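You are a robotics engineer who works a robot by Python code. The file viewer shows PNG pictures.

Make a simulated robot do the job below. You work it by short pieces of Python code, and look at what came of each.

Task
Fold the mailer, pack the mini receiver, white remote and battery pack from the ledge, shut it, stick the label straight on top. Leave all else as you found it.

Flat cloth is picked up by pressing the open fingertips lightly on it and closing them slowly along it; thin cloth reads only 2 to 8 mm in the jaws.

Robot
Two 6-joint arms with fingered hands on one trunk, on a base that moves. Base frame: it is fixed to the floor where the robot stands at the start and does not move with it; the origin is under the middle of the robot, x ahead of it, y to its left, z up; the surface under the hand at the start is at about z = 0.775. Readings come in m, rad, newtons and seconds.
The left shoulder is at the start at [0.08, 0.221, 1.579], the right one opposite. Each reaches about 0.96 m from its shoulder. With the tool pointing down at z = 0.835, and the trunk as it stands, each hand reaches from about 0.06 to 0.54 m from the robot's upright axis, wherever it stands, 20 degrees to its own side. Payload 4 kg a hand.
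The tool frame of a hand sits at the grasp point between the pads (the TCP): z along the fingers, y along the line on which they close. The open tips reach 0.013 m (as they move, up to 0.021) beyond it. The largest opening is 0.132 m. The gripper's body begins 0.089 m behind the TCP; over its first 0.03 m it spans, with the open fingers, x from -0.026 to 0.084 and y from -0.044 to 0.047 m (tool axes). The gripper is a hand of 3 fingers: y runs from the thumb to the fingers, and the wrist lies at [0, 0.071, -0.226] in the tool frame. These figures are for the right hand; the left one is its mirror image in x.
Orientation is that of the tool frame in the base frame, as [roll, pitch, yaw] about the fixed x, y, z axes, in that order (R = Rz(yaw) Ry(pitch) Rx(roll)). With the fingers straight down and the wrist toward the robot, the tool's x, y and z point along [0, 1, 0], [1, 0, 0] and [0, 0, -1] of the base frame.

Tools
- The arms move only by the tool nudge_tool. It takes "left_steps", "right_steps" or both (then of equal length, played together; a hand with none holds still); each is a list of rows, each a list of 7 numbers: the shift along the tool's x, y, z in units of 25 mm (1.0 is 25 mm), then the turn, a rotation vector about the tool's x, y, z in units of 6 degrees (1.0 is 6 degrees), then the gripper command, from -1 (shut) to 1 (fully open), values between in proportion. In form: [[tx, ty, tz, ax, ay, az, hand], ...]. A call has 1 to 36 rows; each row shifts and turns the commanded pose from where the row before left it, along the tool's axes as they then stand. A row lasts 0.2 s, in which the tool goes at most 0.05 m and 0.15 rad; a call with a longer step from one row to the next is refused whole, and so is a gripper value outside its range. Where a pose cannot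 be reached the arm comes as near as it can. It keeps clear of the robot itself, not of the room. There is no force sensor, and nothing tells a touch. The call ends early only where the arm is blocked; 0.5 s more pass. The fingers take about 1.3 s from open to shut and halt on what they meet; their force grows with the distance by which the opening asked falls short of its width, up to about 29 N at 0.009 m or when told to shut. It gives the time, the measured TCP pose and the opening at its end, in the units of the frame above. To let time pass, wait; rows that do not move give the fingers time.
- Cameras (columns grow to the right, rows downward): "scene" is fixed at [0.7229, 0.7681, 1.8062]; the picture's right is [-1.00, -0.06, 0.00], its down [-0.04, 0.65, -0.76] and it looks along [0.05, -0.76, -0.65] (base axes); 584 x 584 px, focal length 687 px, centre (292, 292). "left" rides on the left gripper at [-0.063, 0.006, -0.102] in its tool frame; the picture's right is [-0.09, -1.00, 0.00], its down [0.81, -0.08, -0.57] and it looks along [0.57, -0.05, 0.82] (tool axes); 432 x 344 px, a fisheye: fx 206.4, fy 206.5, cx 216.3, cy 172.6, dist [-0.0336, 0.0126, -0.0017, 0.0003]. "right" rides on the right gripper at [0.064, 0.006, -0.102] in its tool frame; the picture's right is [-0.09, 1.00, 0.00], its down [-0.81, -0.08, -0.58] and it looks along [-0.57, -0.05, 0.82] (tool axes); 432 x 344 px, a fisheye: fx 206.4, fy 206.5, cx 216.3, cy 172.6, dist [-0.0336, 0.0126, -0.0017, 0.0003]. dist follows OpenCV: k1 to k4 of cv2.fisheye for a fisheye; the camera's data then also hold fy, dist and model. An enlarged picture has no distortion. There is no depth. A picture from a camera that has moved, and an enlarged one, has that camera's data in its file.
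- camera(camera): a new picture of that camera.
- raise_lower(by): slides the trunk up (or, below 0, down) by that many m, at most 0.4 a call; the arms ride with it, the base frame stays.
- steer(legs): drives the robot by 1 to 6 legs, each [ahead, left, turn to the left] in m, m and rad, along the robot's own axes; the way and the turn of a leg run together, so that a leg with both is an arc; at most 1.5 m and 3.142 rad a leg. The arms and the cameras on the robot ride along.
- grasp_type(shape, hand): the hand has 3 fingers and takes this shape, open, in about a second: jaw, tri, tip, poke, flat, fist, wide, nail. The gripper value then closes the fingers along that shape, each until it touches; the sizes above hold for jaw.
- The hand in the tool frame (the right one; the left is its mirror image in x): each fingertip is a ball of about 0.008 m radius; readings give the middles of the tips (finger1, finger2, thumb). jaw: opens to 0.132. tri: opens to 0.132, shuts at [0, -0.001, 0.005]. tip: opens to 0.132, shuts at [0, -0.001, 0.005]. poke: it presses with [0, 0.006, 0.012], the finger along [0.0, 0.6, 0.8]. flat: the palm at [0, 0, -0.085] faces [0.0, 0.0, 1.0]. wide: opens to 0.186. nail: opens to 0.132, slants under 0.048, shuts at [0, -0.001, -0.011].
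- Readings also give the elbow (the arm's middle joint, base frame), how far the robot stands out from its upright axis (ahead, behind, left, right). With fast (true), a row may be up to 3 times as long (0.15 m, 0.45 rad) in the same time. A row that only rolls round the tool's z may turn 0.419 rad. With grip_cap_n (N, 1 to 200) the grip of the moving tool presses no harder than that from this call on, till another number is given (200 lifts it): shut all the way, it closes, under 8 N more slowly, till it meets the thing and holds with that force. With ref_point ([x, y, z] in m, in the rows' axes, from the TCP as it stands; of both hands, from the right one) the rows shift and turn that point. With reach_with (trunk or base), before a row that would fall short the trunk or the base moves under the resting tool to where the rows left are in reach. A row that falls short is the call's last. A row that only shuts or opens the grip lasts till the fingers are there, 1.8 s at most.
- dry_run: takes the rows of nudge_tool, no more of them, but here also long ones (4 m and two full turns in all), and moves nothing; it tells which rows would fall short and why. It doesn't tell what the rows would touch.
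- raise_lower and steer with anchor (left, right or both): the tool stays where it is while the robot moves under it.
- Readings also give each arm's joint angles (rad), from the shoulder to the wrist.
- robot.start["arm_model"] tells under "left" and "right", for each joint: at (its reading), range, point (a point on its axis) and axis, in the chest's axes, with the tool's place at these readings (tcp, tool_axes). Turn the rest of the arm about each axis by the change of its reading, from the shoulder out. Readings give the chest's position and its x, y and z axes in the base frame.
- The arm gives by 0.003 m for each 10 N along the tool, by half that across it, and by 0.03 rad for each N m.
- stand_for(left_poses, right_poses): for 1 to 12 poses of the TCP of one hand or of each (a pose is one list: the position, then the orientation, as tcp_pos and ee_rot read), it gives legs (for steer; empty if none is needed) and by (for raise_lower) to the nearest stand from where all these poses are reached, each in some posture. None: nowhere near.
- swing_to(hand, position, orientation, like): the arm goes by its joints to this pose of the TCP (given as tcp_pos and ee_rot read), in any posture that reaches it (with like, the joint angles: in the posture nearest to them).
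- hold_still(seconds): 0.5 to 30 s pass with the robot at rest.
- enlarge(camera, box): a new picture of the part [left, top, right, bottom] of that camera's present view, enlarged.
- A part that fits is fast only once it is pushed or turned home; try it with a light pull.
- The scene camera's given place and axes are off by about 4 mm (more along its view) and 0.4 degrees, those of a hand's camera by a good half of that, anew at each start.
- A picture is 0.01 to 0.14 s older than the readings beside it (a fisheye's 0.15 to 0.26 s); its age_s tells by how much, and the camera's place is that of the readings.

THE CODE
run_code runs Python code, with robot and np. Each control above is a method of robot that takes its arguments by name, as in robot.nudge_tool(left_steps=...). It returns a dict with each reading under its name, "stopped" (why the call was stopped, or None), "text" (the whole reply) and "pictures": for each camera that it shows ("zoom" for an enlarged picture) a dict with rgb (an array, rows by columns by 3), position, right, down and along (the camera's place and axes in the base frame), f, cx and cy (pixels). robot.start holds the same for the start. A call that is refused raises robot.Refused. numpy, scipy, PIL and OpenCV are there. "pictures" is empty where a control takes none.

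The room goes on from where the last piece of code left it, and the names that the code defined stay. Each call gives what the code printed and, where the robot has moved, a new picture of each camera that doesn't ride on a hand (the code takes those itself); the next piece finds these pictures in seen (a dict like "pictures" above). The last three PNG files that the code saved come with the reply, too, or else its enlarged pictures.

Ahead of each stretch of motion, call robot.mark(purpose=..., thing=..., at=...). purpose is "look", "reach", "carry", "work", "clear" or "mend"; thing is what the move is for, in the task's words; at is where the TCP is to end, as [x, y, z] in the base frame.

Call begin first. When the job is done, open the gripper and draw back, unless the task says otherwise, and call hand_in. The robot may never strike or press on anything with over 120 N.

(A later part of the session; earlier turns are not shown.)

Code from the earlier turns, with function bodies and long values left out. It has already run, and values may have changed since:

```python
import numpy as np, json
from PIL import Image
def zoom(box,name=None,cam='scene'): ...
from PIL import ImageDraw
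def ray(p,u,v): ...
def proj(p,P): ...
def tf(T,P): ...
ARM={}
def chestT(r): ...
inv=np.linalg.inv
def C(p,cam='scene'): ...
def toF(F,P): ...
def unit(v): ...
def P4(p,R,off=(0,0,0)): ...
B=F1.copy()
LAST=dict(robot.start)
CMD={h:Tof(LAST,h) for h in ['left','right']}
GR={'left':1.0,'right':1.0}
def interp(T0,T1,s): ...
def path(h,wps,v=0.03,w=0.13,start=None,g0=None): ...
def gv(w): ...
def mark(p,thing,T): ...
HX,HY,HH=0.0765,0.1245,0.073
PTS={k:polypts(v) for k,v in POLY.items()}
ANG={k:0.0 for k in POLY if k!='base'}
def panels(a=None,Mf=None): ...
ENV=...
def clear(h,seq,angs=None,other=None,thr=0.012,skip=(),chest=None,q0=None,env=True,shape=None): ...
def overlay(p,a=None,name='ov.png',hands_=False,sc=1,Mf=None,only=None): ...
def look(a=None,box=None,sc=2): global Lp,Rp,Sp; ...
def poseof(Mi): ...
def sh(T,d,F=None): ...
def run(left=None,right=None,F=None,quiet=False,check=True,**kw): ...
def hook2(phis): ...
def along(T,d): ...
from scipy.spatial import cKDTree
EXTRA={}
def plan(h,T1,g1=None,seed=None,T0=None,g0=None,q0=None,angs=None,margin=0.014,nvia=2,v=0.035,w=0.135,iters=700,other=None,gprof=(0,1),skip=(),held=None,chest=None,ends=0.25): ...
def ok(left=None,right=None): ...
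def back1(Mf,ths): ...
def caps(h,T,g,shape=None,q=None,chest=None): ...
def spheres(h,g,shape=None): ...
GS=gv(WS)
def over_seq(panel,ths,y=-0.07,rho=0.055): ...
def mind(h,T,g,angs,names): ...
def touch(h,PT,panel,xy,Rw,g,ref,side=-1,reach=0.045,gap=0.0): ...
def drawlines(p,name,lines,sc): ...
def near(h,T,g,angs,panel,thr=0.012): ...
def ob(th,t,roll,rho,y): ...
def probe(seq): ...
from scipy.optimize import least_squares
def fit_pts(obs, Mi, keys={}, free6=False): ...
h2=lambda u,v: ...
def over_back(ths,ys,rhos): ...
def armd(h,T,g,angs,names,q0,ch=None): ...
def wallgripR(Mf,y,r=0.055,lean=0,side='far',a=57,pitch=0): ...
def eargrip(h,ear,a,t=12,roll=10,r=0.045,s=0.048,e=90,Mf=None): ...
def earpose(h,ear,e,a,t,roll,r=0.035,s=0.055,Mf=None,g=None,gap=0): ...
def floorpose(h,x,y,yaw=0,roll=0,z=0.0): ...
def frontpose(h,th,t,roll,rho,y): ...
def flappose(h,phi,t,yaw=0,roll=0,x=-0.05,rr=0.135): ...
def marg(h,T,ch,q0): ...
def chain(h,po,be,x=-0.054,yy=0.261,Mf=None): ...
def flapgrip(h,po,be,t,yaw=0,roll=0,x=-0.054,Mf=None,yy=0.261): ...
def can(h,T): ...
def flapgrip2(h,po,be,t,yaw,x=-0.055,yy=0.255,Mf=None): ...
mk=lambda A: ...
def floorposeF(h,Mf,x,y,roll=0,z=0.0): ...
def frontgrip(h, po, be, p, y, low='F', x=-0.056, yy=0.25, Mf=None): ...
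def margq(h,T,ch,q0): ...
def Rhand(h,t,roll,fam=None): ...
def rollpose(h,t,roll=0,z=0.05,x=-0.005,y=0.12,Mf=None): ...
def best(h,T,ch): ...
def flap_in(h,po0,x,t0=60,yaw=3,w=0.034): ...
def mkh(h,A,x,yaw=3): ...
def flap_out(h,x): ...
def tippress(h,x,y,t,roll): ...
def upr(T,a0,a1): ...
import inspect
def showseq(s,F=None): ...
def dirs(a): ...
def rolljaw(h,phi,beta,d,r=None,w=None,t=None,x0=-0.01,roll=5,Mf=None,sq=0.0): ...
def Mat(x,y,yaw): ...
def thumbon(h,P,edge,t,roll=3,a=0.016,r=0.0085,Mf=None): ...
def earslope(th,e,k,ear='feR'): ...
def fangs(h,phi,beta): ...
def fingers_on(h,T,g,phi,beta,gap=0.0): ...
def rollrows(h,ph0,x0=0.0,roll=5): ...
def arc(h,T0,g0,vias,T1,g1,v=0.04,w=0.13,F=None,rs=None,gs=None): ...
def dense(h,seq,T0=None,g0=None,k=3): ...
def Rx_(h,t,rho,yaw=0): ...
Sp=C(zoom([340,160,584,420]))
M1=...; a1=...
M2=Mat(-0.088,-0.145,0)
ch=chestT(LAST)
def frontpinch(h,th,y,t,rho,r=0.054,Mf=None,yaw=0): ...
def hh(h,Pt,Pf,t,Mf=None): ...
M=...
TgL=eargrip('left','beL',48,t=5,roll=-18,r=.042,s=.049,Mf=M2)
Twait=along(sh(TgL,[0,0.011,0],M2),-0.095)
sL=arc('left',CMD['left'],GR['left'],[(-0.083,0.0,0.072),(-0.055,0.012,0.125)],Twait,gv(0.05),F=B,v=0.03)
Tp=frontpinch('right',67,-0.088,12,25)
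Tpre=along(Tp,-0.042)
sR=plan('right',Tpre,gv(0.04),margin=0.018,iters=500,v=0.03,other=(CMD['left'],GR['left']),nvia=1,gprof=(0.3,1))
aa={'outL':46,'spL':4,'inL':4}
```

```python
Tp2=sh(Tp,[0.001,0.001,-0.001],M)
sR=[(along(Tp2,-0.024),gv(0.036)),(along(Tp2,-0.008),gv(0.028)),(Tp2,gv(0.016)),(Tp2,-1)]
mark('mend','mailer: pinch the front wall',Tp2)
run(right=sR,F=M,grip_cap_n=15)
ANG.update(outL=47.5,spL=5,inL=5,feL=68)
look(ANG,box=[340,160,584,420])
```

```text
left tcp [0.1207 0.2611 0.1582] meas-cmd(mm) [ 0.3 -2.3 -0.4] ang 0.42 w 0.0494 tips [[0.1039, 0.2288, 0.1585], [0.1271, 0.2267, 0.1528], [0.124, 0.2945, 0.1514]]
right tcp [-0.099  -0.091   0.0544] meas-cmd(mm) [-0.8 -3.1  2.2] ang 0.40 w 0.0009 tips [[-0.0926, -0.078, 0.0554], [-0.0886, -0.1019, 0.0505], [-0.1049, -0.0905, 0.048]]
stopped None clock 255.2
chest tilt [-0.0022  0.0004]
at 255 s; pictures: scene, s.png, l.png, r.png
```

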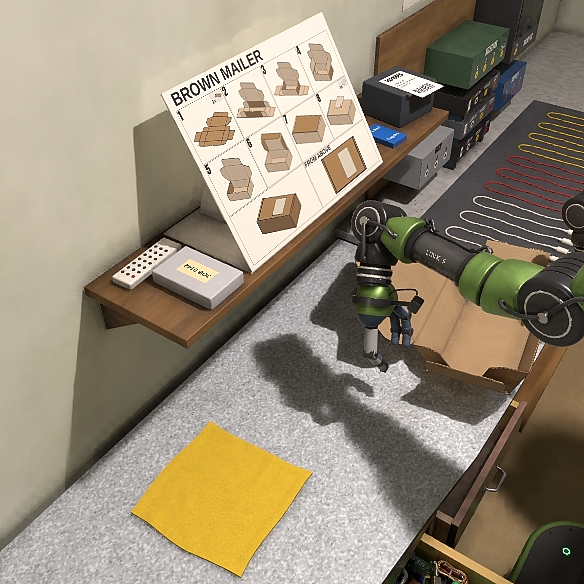

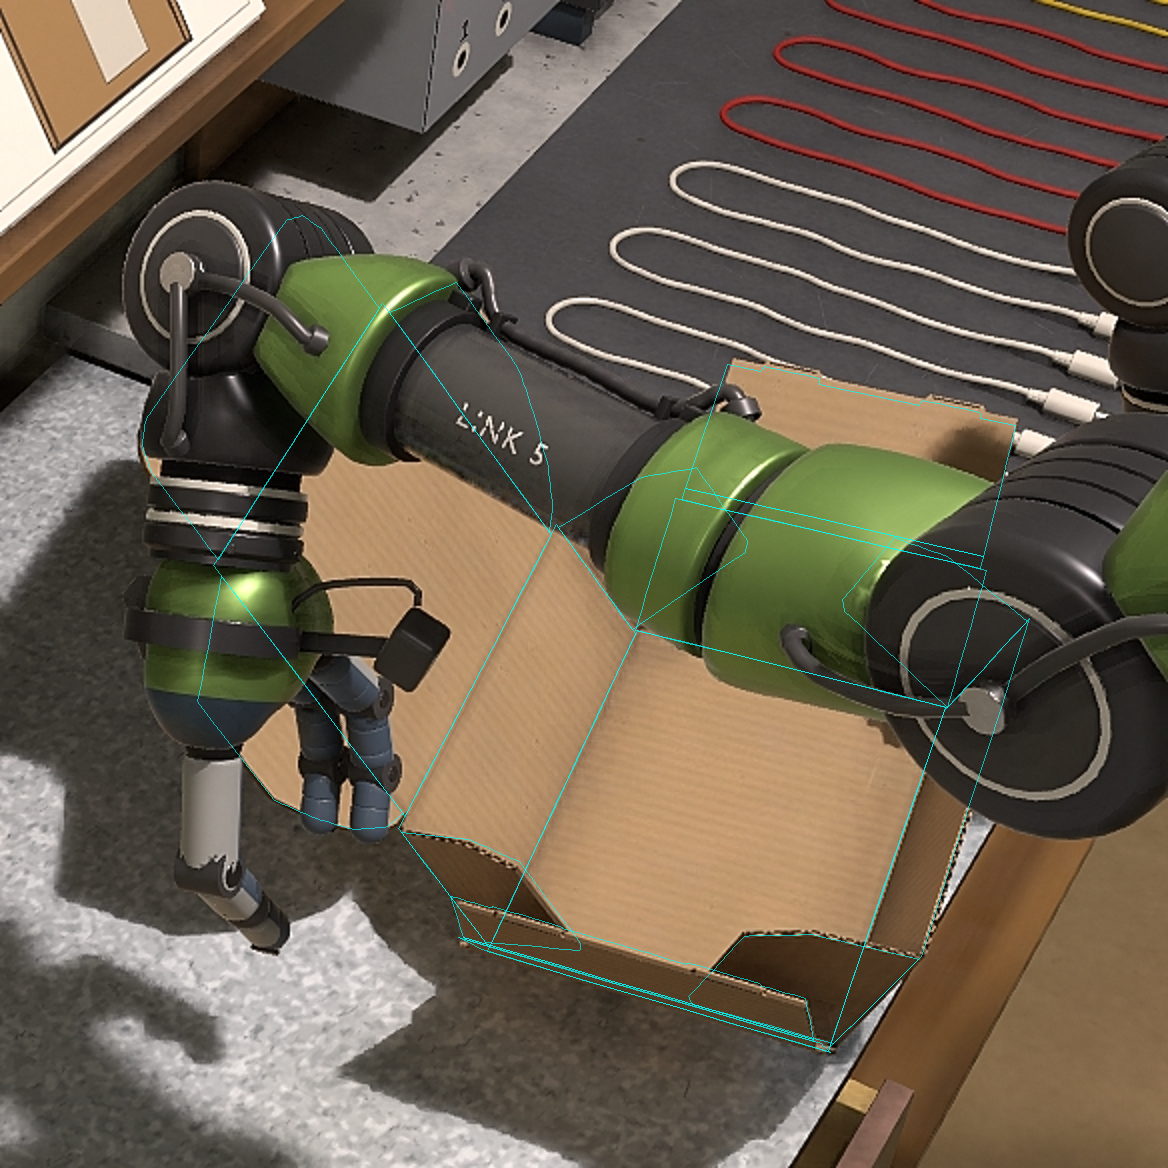

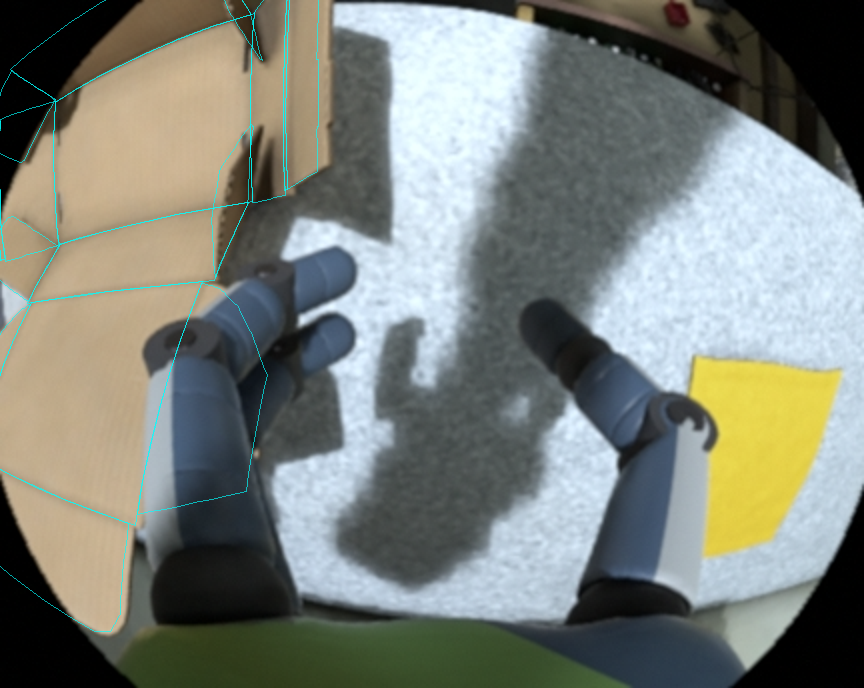

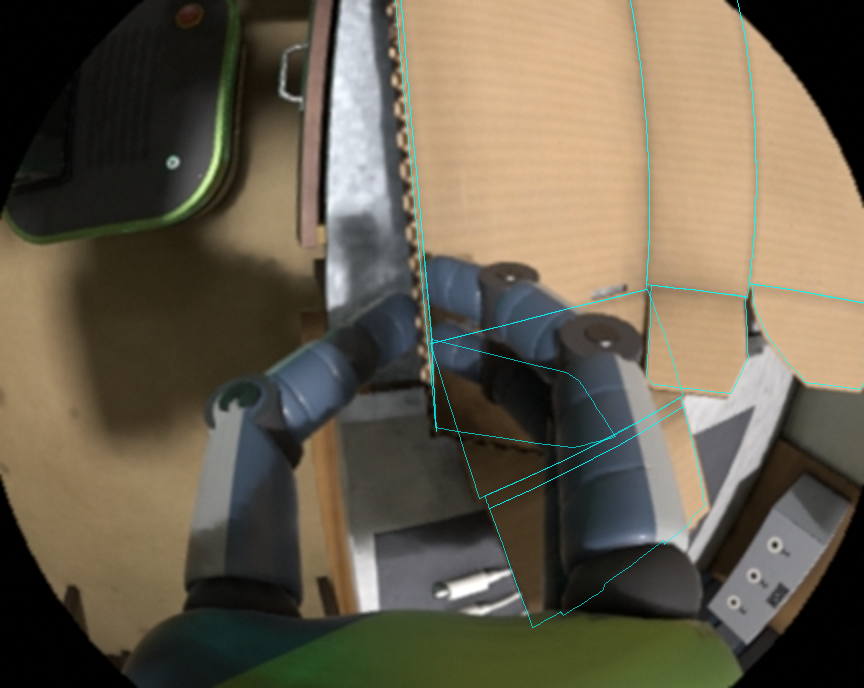

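```python
relR=inv(M)@CMD['right'];Ms=[interp(M,M2,s) for s in (0.08,0.22,0.4,0.6,0.78,0.92,1)]
sR=[(Mi@relR,-1) for Mi in Ms]
for Mi in Ms[2:]:
    Mk=M;M=Mi;print({k:round(v*1000) for k,v in mind('left',CMD['left'],GR['left'],None,['inL','dustL','lid','beL']).items()});M=Mk
if ok(right=sR):
    mark('mend','mailer: draw it back to the middle',sR[-1][0])
    run(right=sR,F=M2);M=M2.copy()
    look(ANG,box=[330,230,584,524])
```

```text
{'inL': 48, 'dustL': 57, 'lid': 83, 'beL': 75, 'table': 141}
{'inL': 35, 'dustL': 60, 'lid': 72, 'beL': 66, 'table': 141}
{'inL': 31, 'dustL': 61, 'lid': 64, 'beL': 65, 'table': 141}
{'inL': 39, 'dustL': 61, 'lid': 61, 'beL': 69, 'table': 141}
{'inL': 46, 'dustL': 62, 'lid': 61, 'beL': 69, 'table': 141}
['every row is in reach']
left tcp [0.0989 0.1388 0.1578] meas-cmd(mm) [ 0.3 -2.4  0. ] ang 0.42 w 0.0494 tips [[0.0869, 0.1044, 0.1589], [0.1098, 0.1056, 0.152], [0.0971, 0.1723, 0.151]]
right tcp [-0.0977 -0.0916  0.0533] meas-cmd(mm) [ 0.5 -3.8  1. ] ang 0.22 w 0.0008 tips [[-0.0893, -0.0785, 0.0548], [-0.0874, -0.1026, 0.0494], [-0.1037, -0.0912, 0.0469]]
stopped None clock 257.2
chest tilt [-0.0018  0.0003]
at 257 s; pictures: scene, s.png, l.png, r.png
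```

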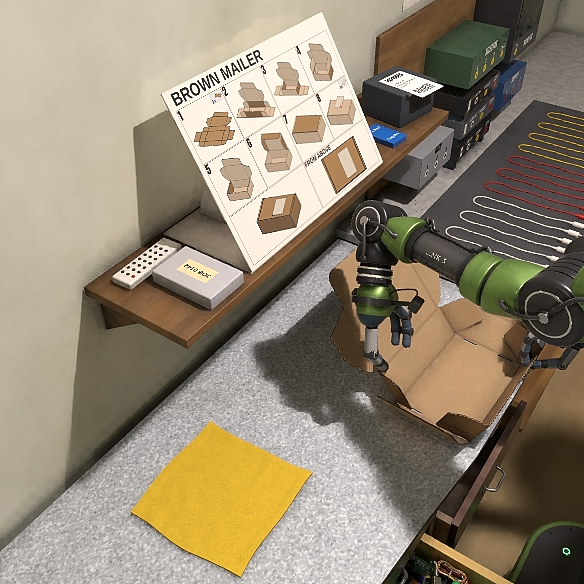

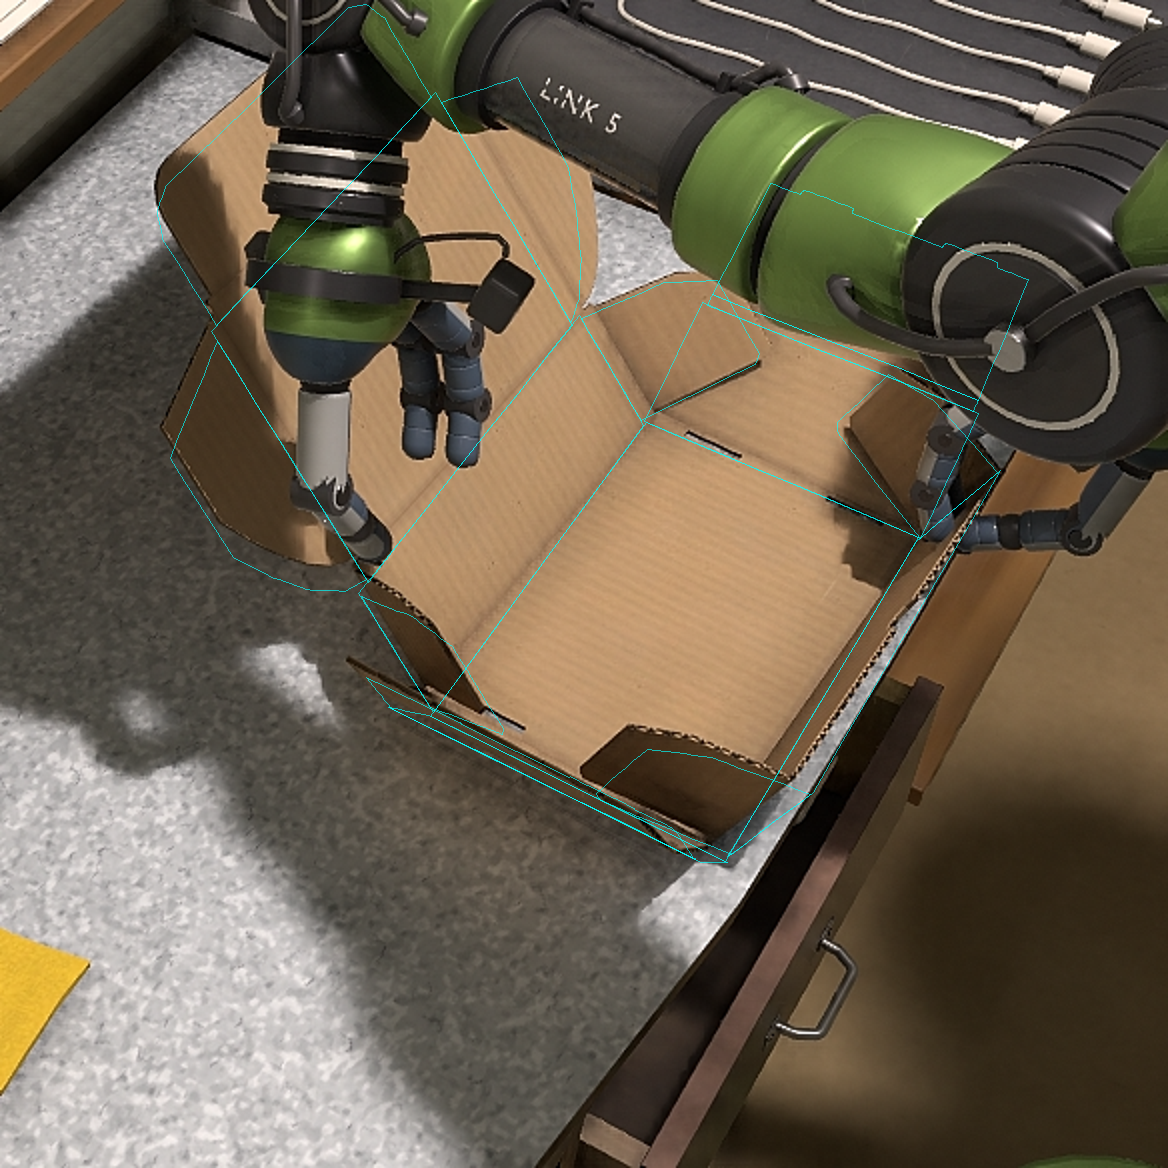

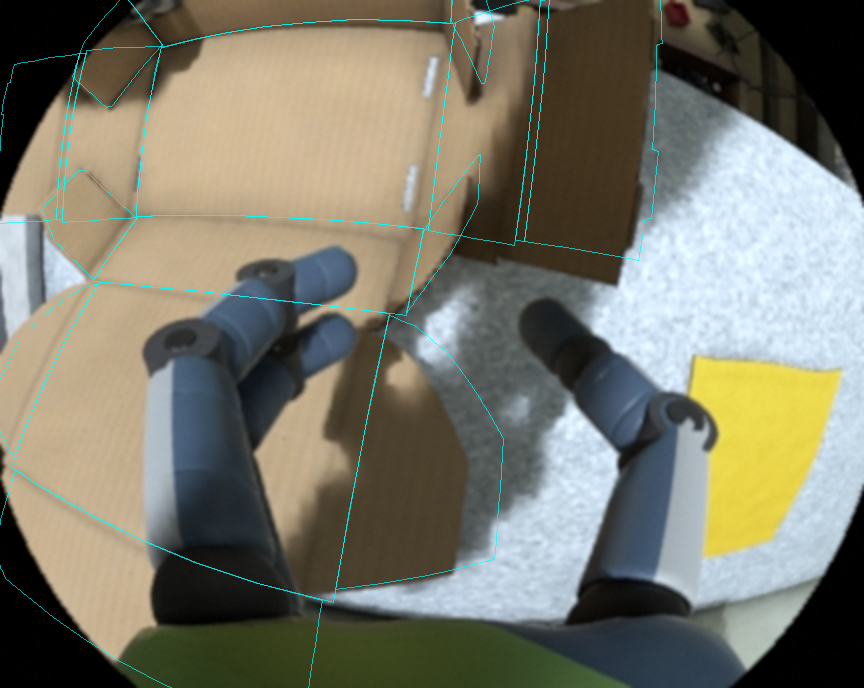

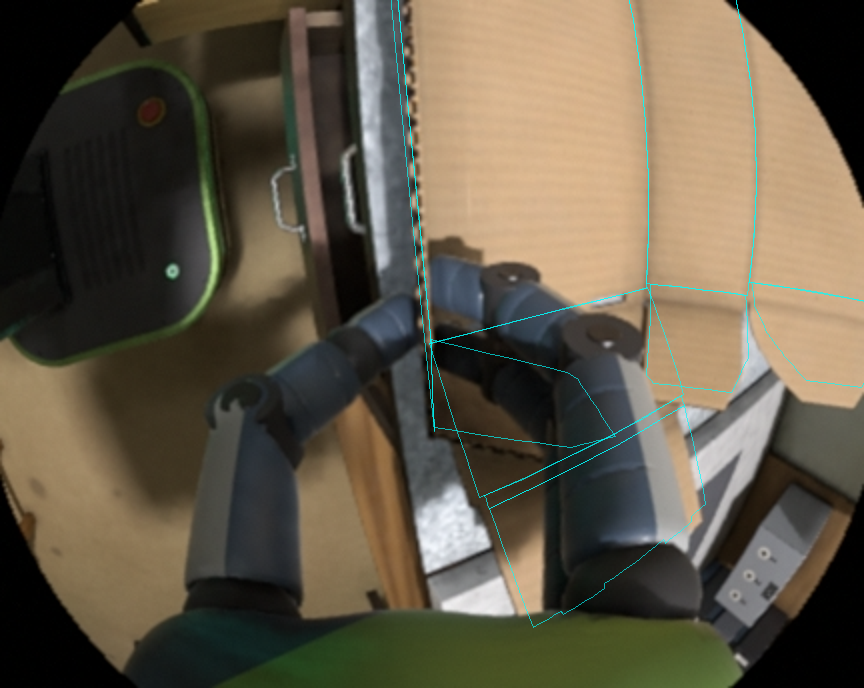

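```python
obs=[(Sp,'base',(0.04,-0.117),h2(713,444)),(Sp,'base',(0.0765,-0.1225),h2(650,414)),(Sp,'back',(0.1495,-0.1215,0),h2(586,309)),(Sp,'dustL',(0.27,0.1765),h2(163,427)),(Sp,'front',(-0.1495,0.1215,0),h2(790,779)),(Sp,'inL',(0.072,0.275),h2(347,658)),(Sp,'beL',(0.081,0.192),h2(484,708)),(Sp,'feL',(-0.132,0.1935,0),h2(631,727)),(Sp,'beR',(0.081,-0.192),h2(760,361)),
(Lp,'base',(0.04,0.117),h2(410,189)),(Lp,'base',(-0.04,0.117),h2(430,77)),(Lp,'base',(0.0765,-0.1215),h2(134,218)),(Lp,'inL',(0.072,0.275),h2(618,286)),(Lp,'dustL',(0.27,0.1765),h2(452,573)),(Lp,'beL',(0.081,0.192),h2(467,178)),(Lp,'outL',(0.0775,0.198),h2(497,265)),(Rp,'front',(-0.1495,-0.1215,0),h2(437,437))]
M1,a1=fit_pts(obs,M,{'front':67,'outL':47,'inL':5,'back':50,'beL':62,'feL':68,'beR':58},True)
M=M1.copy();ANG.update({k:float(v) for k,v in a1.items()})
for p,n in ((Sp,'s.png'),(Lp,'l.png')): overlay(p,None,n,sc=2)
Tg=eargrip('left','beL',ANG['back'],t=5,roll=-16,r=.042,s=.049)
Ta=sh(Tg,[0,0.011,0],M);Tu=along(Ta,-0.04)
sD=path('left',[(Tu,gv(0.05)),(Ta,gv(0.046),0.016)],v=0.03)
sD+=[(sh(Tg,[0,0.006,0],M),gv(0.033)),(sh(Tg,[0,0.002,0],M),gv(0.016)),(sh(Tg,[0,0.002,0],M),-1)]
showseq([(CMD['left'],GR['left'])]+sD)
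for T,g in sD: print({k:round(v*1000) for k,v in mind('left',T,g,None,['beL','outL','inL','back','lid','dustL']).items()})
ok(left=sD)
```

```text
res [[-2.7, 1.7], [0.3, -0.2], [-0.7, -1.6], [-0.9, 0.2], [1.6, -1.2], [0.3, 0.4], [0.0, 1.4], [-0.6, -0.1], [2.3, 0.2], [-0.6, -0.8], [-0.8, -0.1], [-1.3, -0.2], [-0.4, 1.0], [0.2, 1.7], [-0.2, -1.3], [-0.1, -0.2], [-0.3, -1.3]] (array([-0.0824, -0.1517, -0.0014]), np.float64(-2.18)) [-0.0009  0.0097 -0.0086] {'front': np.float64(68.0), 'outL': np.float64(43.8), 'inL': np.float64(7.0), 'back': np.float64(48.8), 'beL': np.float64(62.5), 'feL': np.float64(69.0), 'beR': np.float64(65.9)}
0 [0.0888 0.1528 0.1564] z [-0.31 -0.11 -0.94] y [ 0.07 -0.99  0.09] w 0.050
1 [0.0841 0.1446 0.1312] z [-0.29 -0.1  -0.95] y [ 0.04 -1.    0.09] w 0.050
2 [0.0794 0.1363 0.106 ] z [-0.27 -0.09 -0.96] y [ 0.02 -1.    0.08] w 0.050
3 [0.0758 0.1352 0.0932] z [-0.27 -0.09 -0.96] y [ 0.02 -1.    0.08] w 0.049
4 [0.0721 0.134  0.0805] z [-0.27 -0.09 -0.96] y [ 0.02 -1.    0.08] w 0.047
5 [0.0684 0.1328 0.0677] z [-0.27 -0.09 -0.96] y [ 0.02 -1.    0.08] w 0.046
6 [0.0684 0.1278 0.0677] z [-0.27 -0.09 -0.96] y [ 0.02 -1.    0.08] w 0.033
7 [0.0684 0.1238 0.0677] z [-0.27 -0.09 -0.96] y [ 0.02 -1.    0.08] w 0.016
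8 [0.0684 0.1238 0.0677] z [-0.27 -0.09 -0.96] y [ 0.02 -1.    0.08] w 0.000
{'beL': 41, 'outL': 61, 'inL': 32, 'back': 64, 'lid': 59, 'dustL': 59, 'table': 116}
{'beL': 17, 'outL': 36, 'inL': 24, 'back': 46, 'lid': 46, 'dustL': 48, 'table': 91}
{'beL': 8, 'outL': 24, 'inL': 18, 'back': 40, 'lid': 41, 'dustL': 43, 'table': 78}
{'beL': 8, 'outL': 12, 'inL': 12, 'back': 35, 'lid': 38, 'dustL': 40, 'table': 65}
{'beL': 9, 'outL': 5, 'inL': 8, 'back': 29, 'lid': 37, 'dustL': 40, 'table': 52}
{'beL': -2, 'outL': 13, 'inL': 14, 'back': 29, 'lid': 37, 'dustL': 40, 'table': 52}
{'beL': -6, 'outL': 23, 'inL': 20, 'back': 28, 'lid': 37, 'dustL': 39, 'table': 51}
{'beL': -7, 'outL': 29, 'inL': 24, 'back': 28, 'lid': 36, 'dustL': 38, 'table': 51}
['every row is in reach']
at 257 s; pictures: scene, s.png, l.png
```

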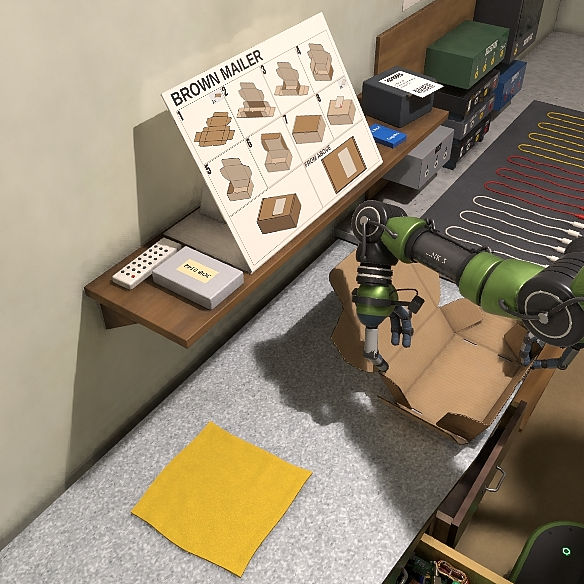

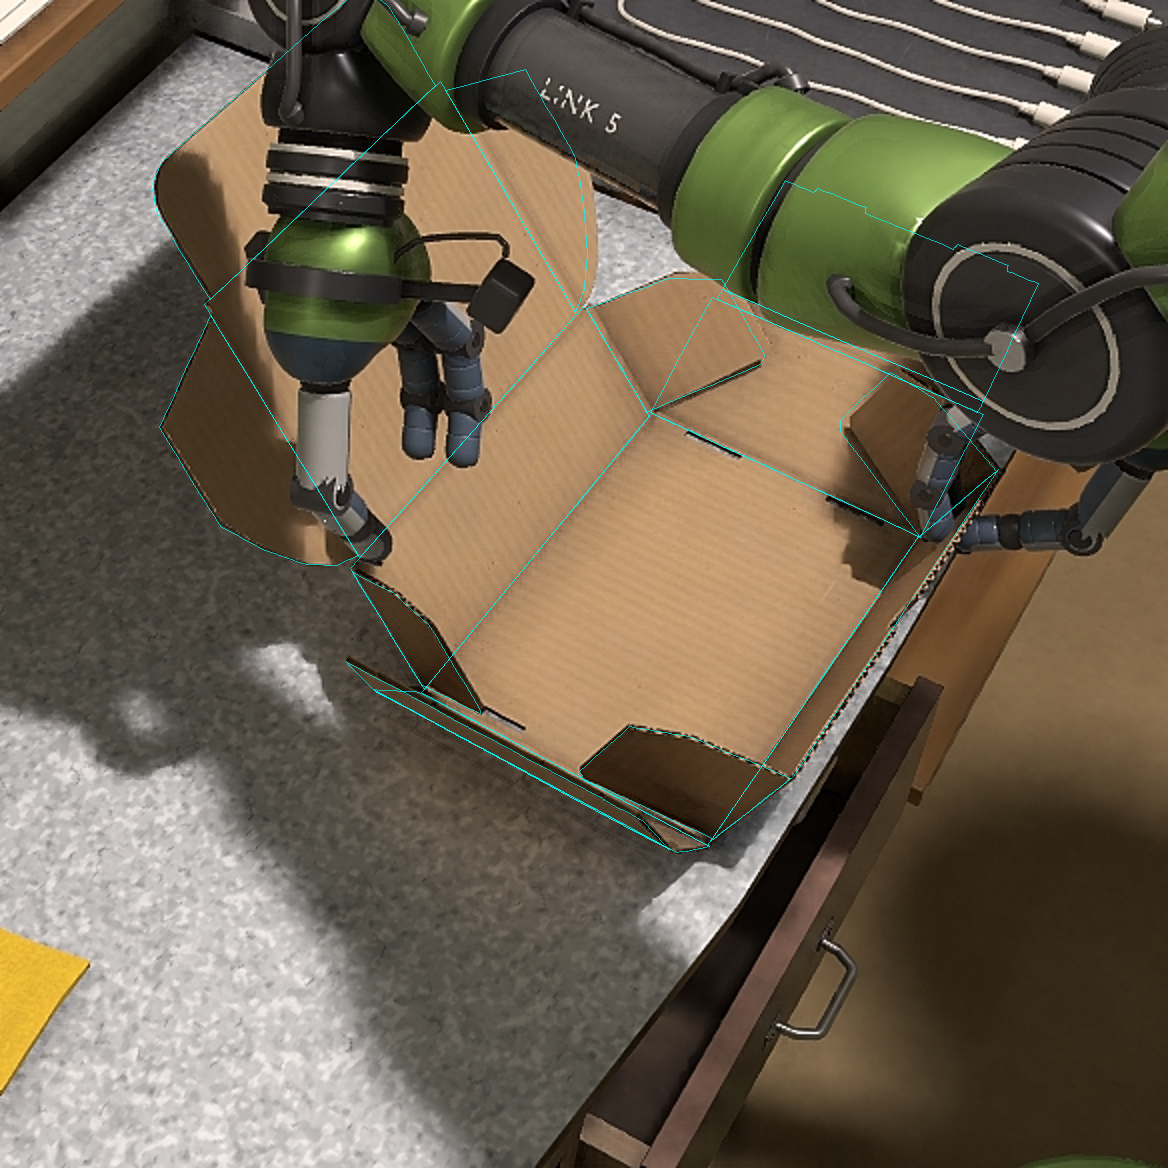

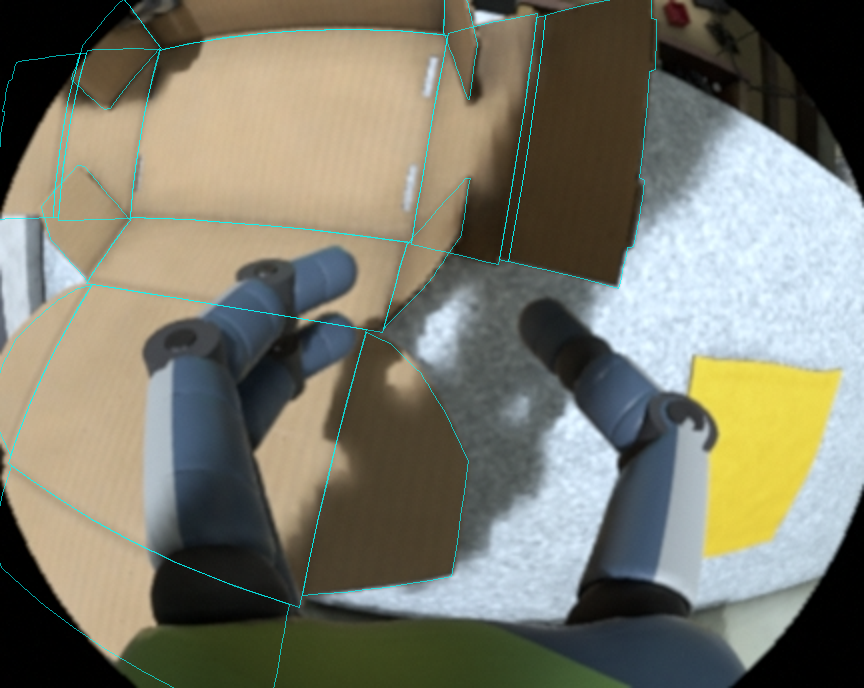

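```python
mark('reach','mailer: left back ear',Tg)
run(left=sD,F=M,grip_cap_n=18,quiet=True)
p_,y_=poseof(M);Mf=Mat(p_[0],p_[1],y_);a0=ANG['back'];relL=inv(panels()['back'])@CMD['left']
def SLat(a,s=1,dz=0.0): return (sh(panels({'back':a},interp(M,Mf,s))['back']@relL,[0,0,dz]),-1)
SL=[SLat(a0+4,0.4),SLat(a0+11,0.8),SLat(a0+18.5),SLat(a0+26),SLat(81)]
clear('left',SL,angs={'back':81,'beL':90},other=(CMD['right'],-1),skip=('beL','lid','back','dustL','tuck'),thr=0.02)
if ok(left=SL):
    mark('work','mailer: raise the back wall',SL[-1][0])
    run(left=SL,F=Mf);Mprev=M.copy();M=Mf.copy();ANG.update(back=81,beL=90)
    look(ANG,box=[400,230,584,450])
```

```text
left 5 rows; max err 0.0000 margins [1.44 1.19 0.6  2.19 0.35 1.71] maxstep 0.21 q_end [-0.43  0.04  0.    1.35 -0.67 -1.44 -0.98]
  t1-inL 14@4; t2-inL 16@4; nail-outL 18@4; t2-spL 19@4; t2-outL 19@4
['every row is in reach']
left tcp [0.0339 0.1219 0.056 ] meas-cmd(mm) [ 0.4 -2.   3. ] ang 0.21 w 0.0104 tips [[0.0231, 0.1138, 0.0505], [0.046, 0.1137, 0.0574], [0.0346, 0.1288, 0.0556]]
right tcp [-0.1006 -0.0885  0.0531] meas-cmd(mm) [ 0.1 -3.5  0.8] ang 0.17 w 0.0007 tips [[-0.0939, -0.0757, 0.0543], [-0.092, -0.098, 0.0493], [-0.1065, -0.0883, 0.0467]]
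stopped None clock 261.5
chest tilt [-0.0005  0.0002]
at 261 s; pictures: scene, s.png, l.png, r.png
```

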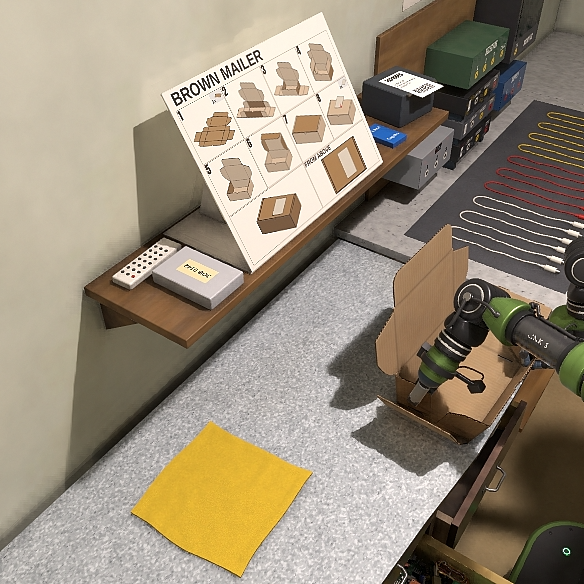

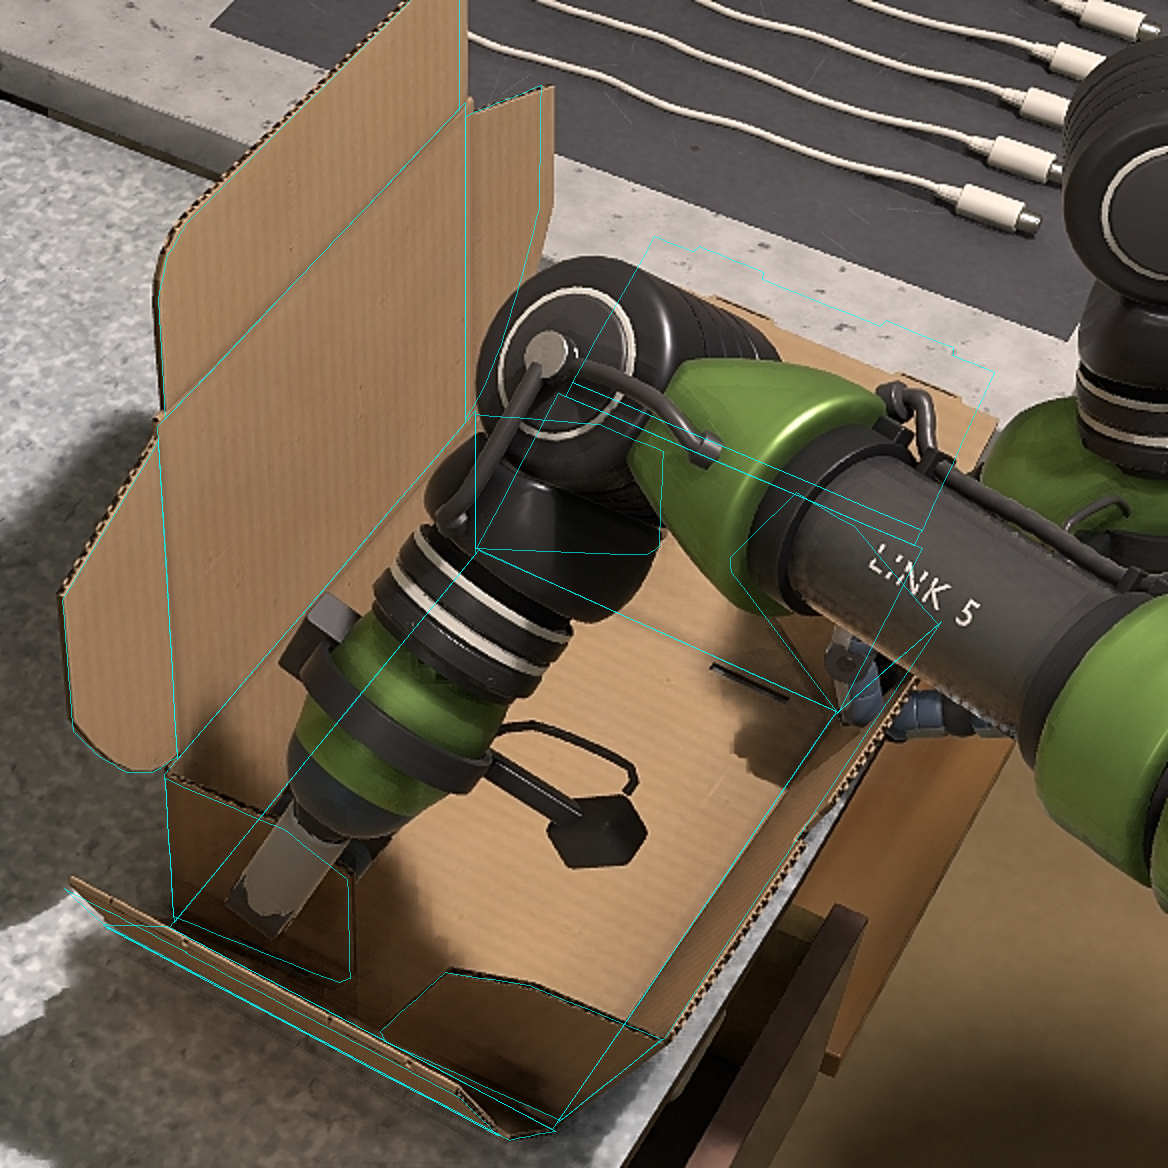

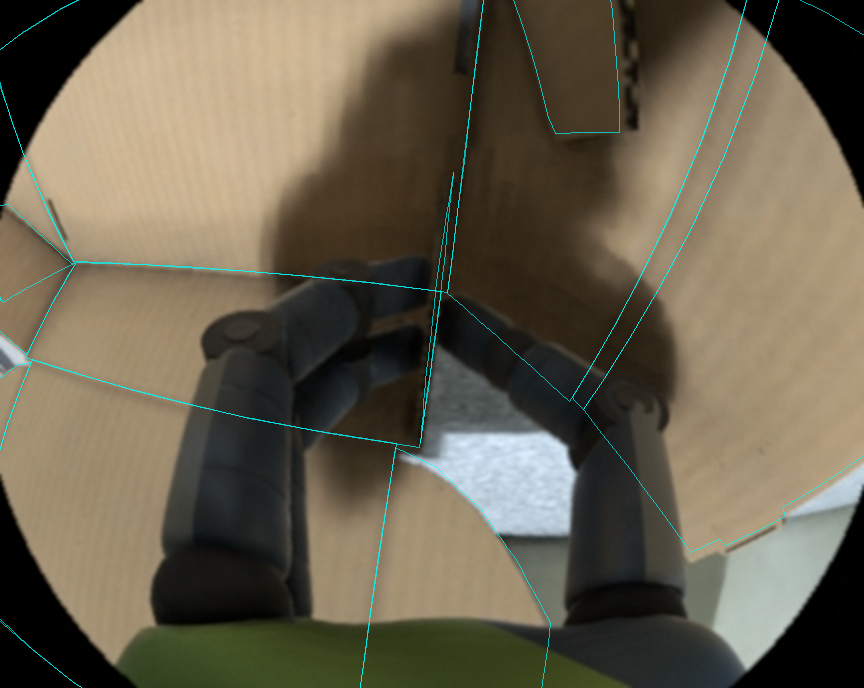

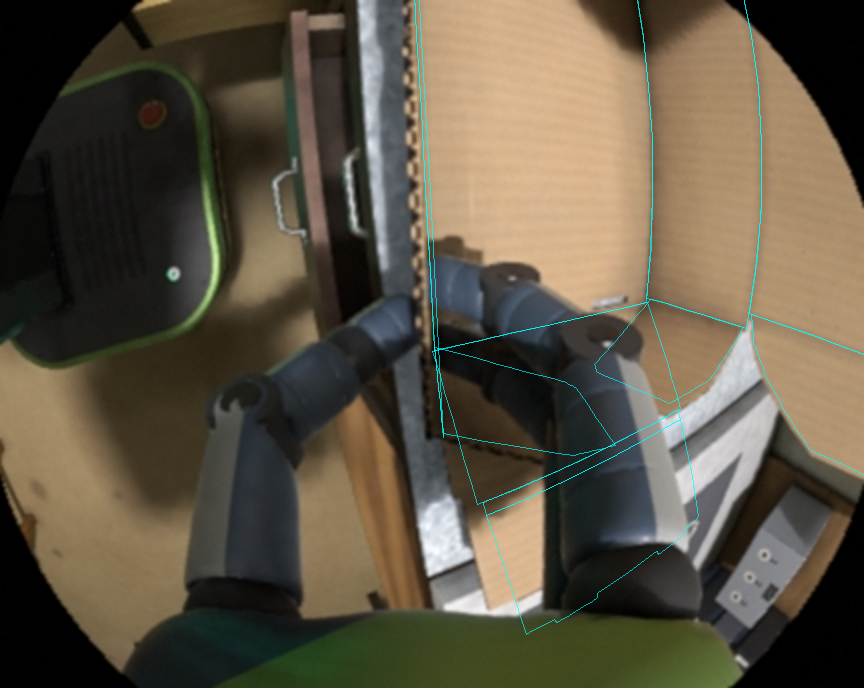

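```python
print(ENV.keys(),EXTRA.keys())
for k in ENV: 
    P=toF(B,ENV[k]);print(k,P.min(0).round(3),P.max(0).round(3))
def drawB(p,segs,name,sc=2):
    I=Image.fromarray(p['rgb']);I=I.resize((I.width*sc,I.height*sc),Image.BICUBIC);d=ImageDraw.Draw(I,'RGBA')
    for a,b in segs:
        W=tf(B,np.array(a)+(np.array(b)-np.array(a))*np.linspace(0,1,30)[:,None]);d.line([tuple(x) for x in proj(p,W)*sc],fill=(255,0,255,200))
    I.save(name)
segs=[((-0.183,-0.425,0.04),(0.38,-0.425,0.04)),((-0.183,-0.425,0.04),(-0.183,-0.8,0.04)),((-0.183,-0.425,-0.003),(0.38,-0.425,-0.003))]
Zs=C(zoom([330,200,584,360]));drawB(Zs,segs,'z1.png');drawB(Rp,segs,'z2.png');drawB(Lp,segs,'z3.png')
```

```text
dict_keys(['ledge', 'rtable', 'drawer']) dict_keys([])
ledge [ 0.17  -0.54   0.345] [0.38  0.335 0.368]
rtable [-0.19 -0.5   0.  ] [ 0.38  -0.425  0.04 ]
drawer [-0.205 -0.21  -0.12 ] [-0.18   0.125 -0.035]
at 261 s; pictures: z1.png, z2.png, z3.png
```

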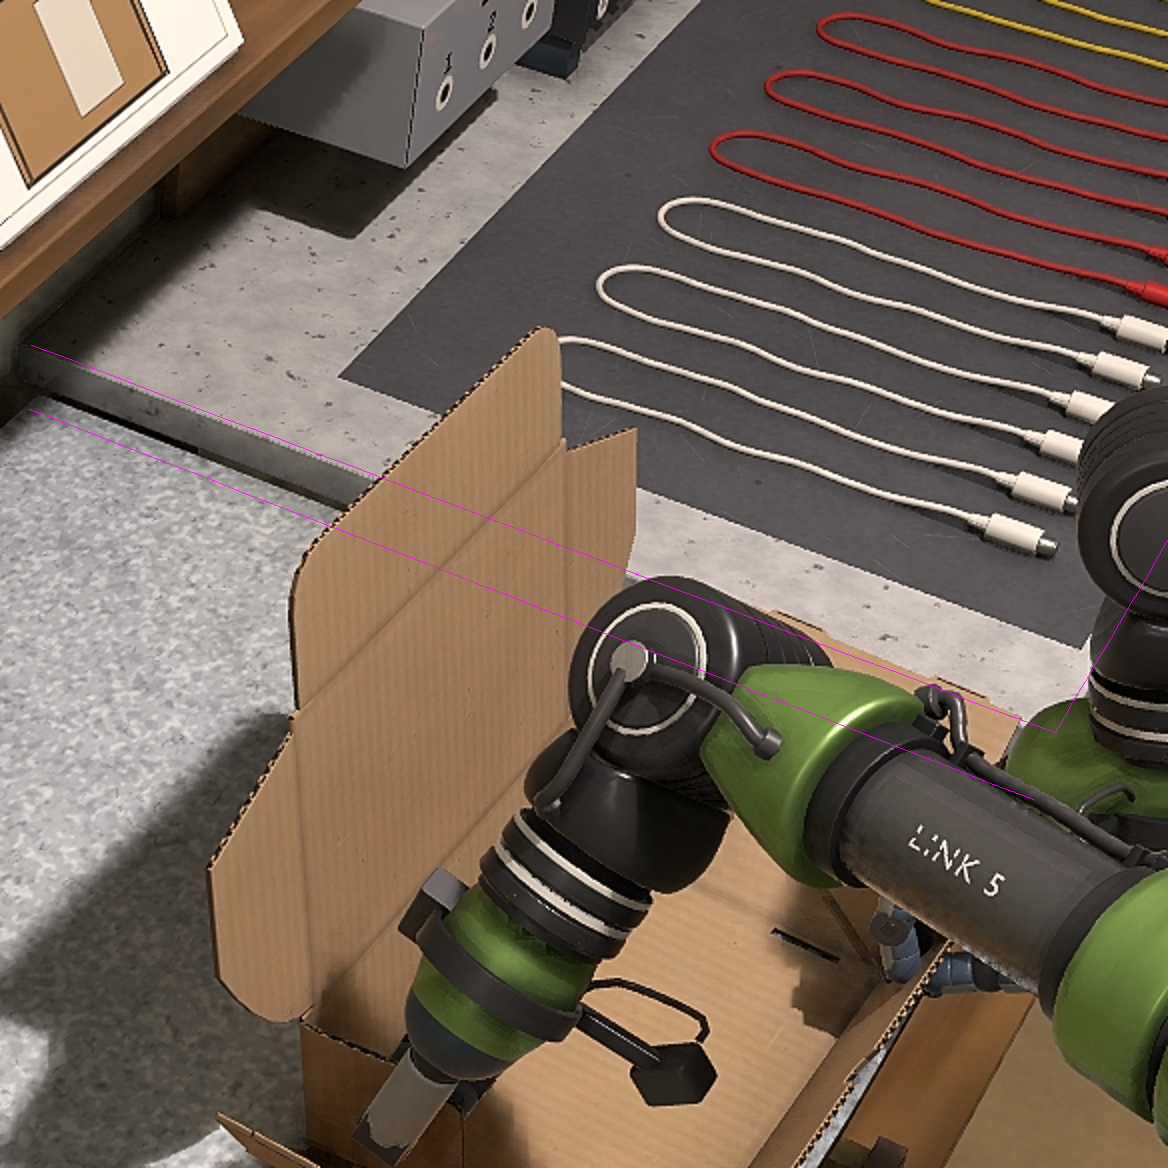

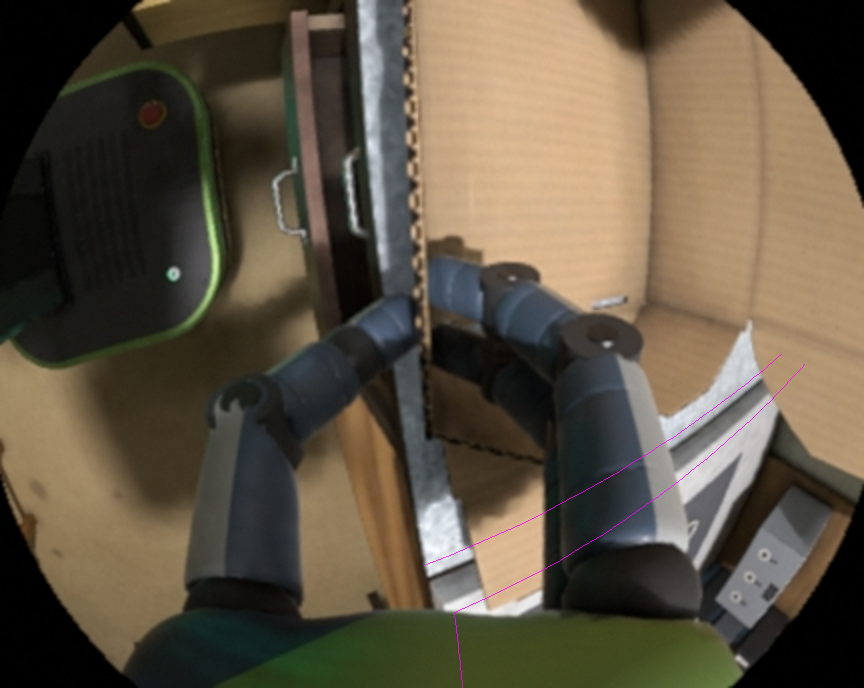

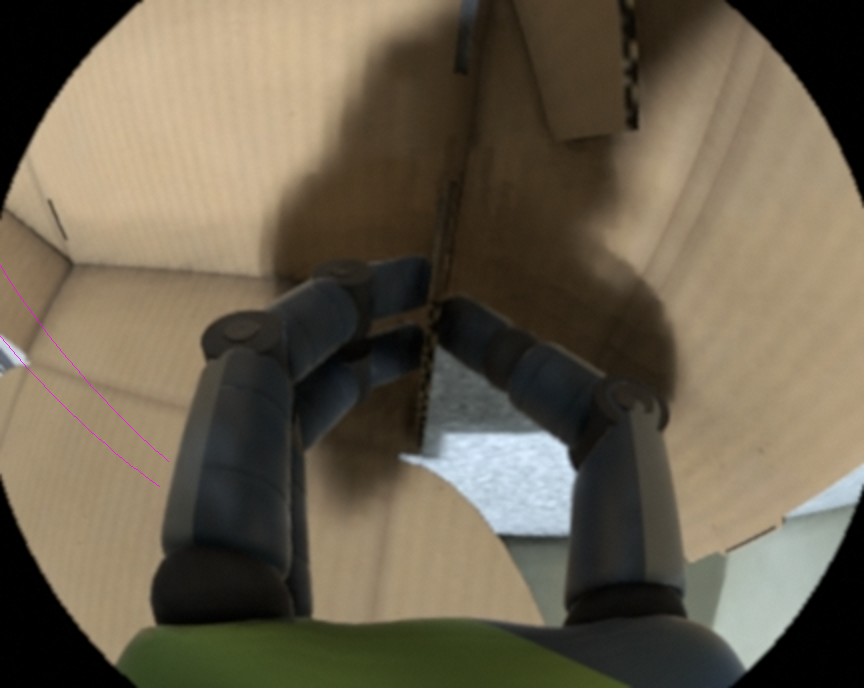

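```python
def linefit(obs):
    def f(x):
        o=[]
        for p,uv in obs:
            r_=ray(p,*uv) if len(inspect.signature(ray).parameters)==3 else ray(p,uv)
            d=B[:3,:3].T@(r_[1] if isinstance(r_,tuple) else r_);c=toF(B,np.array(p['position']));n=unit(np.cross(d,[1,0,0]));o.append(n@(np.array([0,x[0],x[1]])-c))
        return o
    s=least_squares(f,[-0.43,0.03]);return s.x,s.fun
print('top',linefit([(Zs,h2(200,413)),(Zs,h2(360,473)),(Rp,h2(450,601)),(Rp,h2(685,461)),(Rp,h2(765,395))]))
print('bottom',linefit([(Zs,h2(200,450)),(Zs,h2(330,498)),(Rp,h2(432,577)),(Rp,h2(672,449)),(Rp,h2(758,385))]))
obs=[(Sp,'inR',(-0.072,-0.275),h2(998,420)),(Rp,'inR',(-0.072,-0.275),h2(489,609)),(Sp,'front',(-0.1495,0.1215,0),h2(665,1040)),(Sp,'back',(0.1495,0.1215,0),h2(168,770)),(Sp,'base',(-0.04,-0.117),h2(750,682)),(Rp,'base',(0.0765,-0.1215),h2(647,303)),(Rp,'back',(0.1495,-0.1215,0),h2(745,328)),(Rp,'front',(-0.1495,-0.1215,0),h2(432,437)),(Lp,'base',(0.0765,-0.1215),h2(73,265)),(Rp,'outR',(-0.0775,-0.198),h2(455,499))]
M1,a1=fit_pts(obs,M,{'front':67,'outR':22,'back':81,'inR':0})
ch=chestT(LAST)
for y in (-0.24,-0.27,-0.29):
    Mk=M;M=Mat(-0.085,y,0);K_,A_=rollrows('left',46);M=Mk
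    print(y,[(marg('left',T,ch,LAST['left_joint angles']),can('left',T)) for T,g in K_[::2]])
    Mc=Mat(-0.085,y,0);T,g,x,w=hh('right',[-0.085,-0.092,0.047],[0.038,-0.1185,0.0765],12,Mc);T2=eargrip('left','beL',90,t=5,roll=26,r=.042,s=.049,Mf=Mc)
    print('   hh',marg('right',T,ch,LAST['right_joint angles']),can('right',T),'ear',marg('left',T2,ch,LAST['left_joint angles']),can('left',T2))
```

```text
top (array([-0.4609,  0.0085]), array([ 0.0001, -0.0003, -0.0021,  0.0018,  0.0004]))
bottom (array([-0.4571, -0.0123]), array([ 0.0005, -0.0006,  0.0005,  0.001 , -0.0014]))
res [[0.8, -1.5], [-1.5, -0.7], [0.1, 0.0], [-0.5, 0.7], [-2.3, -0.1], [-0.2, -0.8], [-0.3, 2.2], [0.1, 0.4], [-0.2, -1.9], [0.3, -0.6]] (array([-0.0829, -0.1523, -0.0005]), np.float64(-2.87)) [-0. -0. -0.] {'front': np.float64(66.8), 'outR': np.float64(18.7), 'back': np.float64(81.7), 'inR': np.float64(1.3)}
-0.24 [('0.66(J6)', 'ok'), ('0.60(J6)', 'ok'), ('0.65(J6)', 'ok'), ('0.52(J6)', 'ok'), ('0.32(J6)', 'ok'), ('0.32(J6)', 'ok')]
   hh 0.09(J6) ok ear 0.53(J6) ok
-0.27 [('0.66(J6)', 'ok'), ('0.62(J6)', 'ok'), ('0.67(J6)', 'ok'), ('0.51(J6)', 'ok'), ('0.31(J6)', 'ok'), ('0.32(J6)', 'ok')]
   hh 0.08(J6) ok ear 0.50(J6) ok
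-0.29 [('0.67(J6)', 'ok'), ('0.63(J6)', 'ok'), ('0.68(J6)', 'ok'), ('0.51(J6)', 'ok'), ('0.31(J6)', 'ok'), ('0.32(J6)', 'ok')]
   hh 0.07(J6) ok ear 0.49(J6) ok
at 261 s; pictures: scene
```

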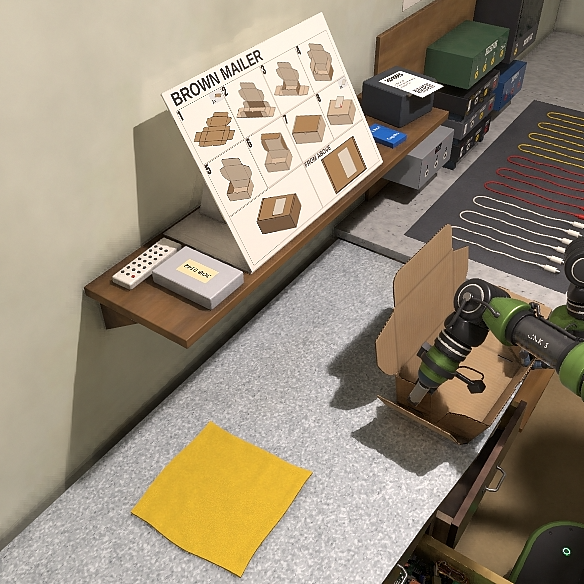

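```python
M=M1.copy();ANG.update({k:float(v) for k,v in a1.items()});ANG.update(spR=1,inR=1)
g_=np.mgrid[-0.19:0.38:0.006,-0.62:-0.458:0.006].reshape(2,-1).T;ENV['rtable']=tf(B,np.c_[g_,np.full(len(g_),0.010)])
def under(h,phi,beta,d,t,rho,x0,g=GS,gap=0.0):
    sy=1 if h=='left' else -1;n='L' if h=='left' else 'R';PT=panels(fangs(h,phi,beta))['in'+n]
    T=P4(tf(PT,[x0,sy*(0.2045+d),0]),M[:3,:3]@Rx_(h,t,rho),[0,0,0.005]);tree=cKDTree(tf(PT,PTS['in'+n]));Cc,Rr=spheres(h,g);m=Cc[:,2]>-0.095
    T[:3,3]-=PT[:3,2]*0.05
    for _ in range(40): T[:3,3]+=PT[:3,2]*0.9*((tree.query(tf(T,Cc[m]))[0]-Rr[m]).min()-0.0015-gap)
    return T
ch=chestT(LAST)
for t,rho in ((55,20),(55,30),(45,25),(60,35)):
    T=under('right',28,2,0.05,t,rho,0.025);print(t,rho,toF(M,T[:3,3]).round(3),marg('right',T,ch,LAST['right_joint angles']),can('right',T),{k:round(v*1000) for k,v in mind('right',T,GS,fangs('right',28,2),['inR','dustR']).items()},end=' | ')
    T=under('right',68,10,0.05,t,rho,0.02);print(toF(M,T[:3,3]).round(3),marg('right',T,ch,LAST['right_joint angles']),can('right',T),{k:round(v*1000) for k,v in mind('right',T,GS,{**fangs('right',68,10),'back':90},['inR','dustR']).items()})
```

```text
55 20 [ 0.024 -0.258  0.038] X48 right hand would fall short: row 1 (row 1: the arm is stretc {'inR': 2, 'dustR': 111, 'table': 21} | [ 0.019 -0.19   0.121] X16 J5 {'inR': 2, 'dustR': 32, 'table': 105}
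55 30 [ 0.024 -0.26   0.036] 0.17(J4) ok {'inR': 2, 'dustR': 114, 'table': 19} | [ 0.019 -0.191  0.121] 0.05(J6) ok {'inR': 2, 'dustR': 35, 'table': 104}
45 25 [ 0.024 -0.261  0.034] 0.29(J6) ok {'inR': 2, 'dustR': 113, 'table': 16} | [ 0.019 -0.19   0.122] 0.01(J6) ok {'inR': 2, 'dustR': 33, 'table': 105}
60 35 [ 0.024 -0.259  0.036] X43 right hand would fall short: row 1 (row 1: the arm is stretc {'inR': 2, 'dustR': 115, 'table': 18} | [ 0.019 -0.189  0.121] 0.09(J6) ok {'inR': 2, 'dustR': 33, 'table': 103}
at 261 s; pictures: scene
```

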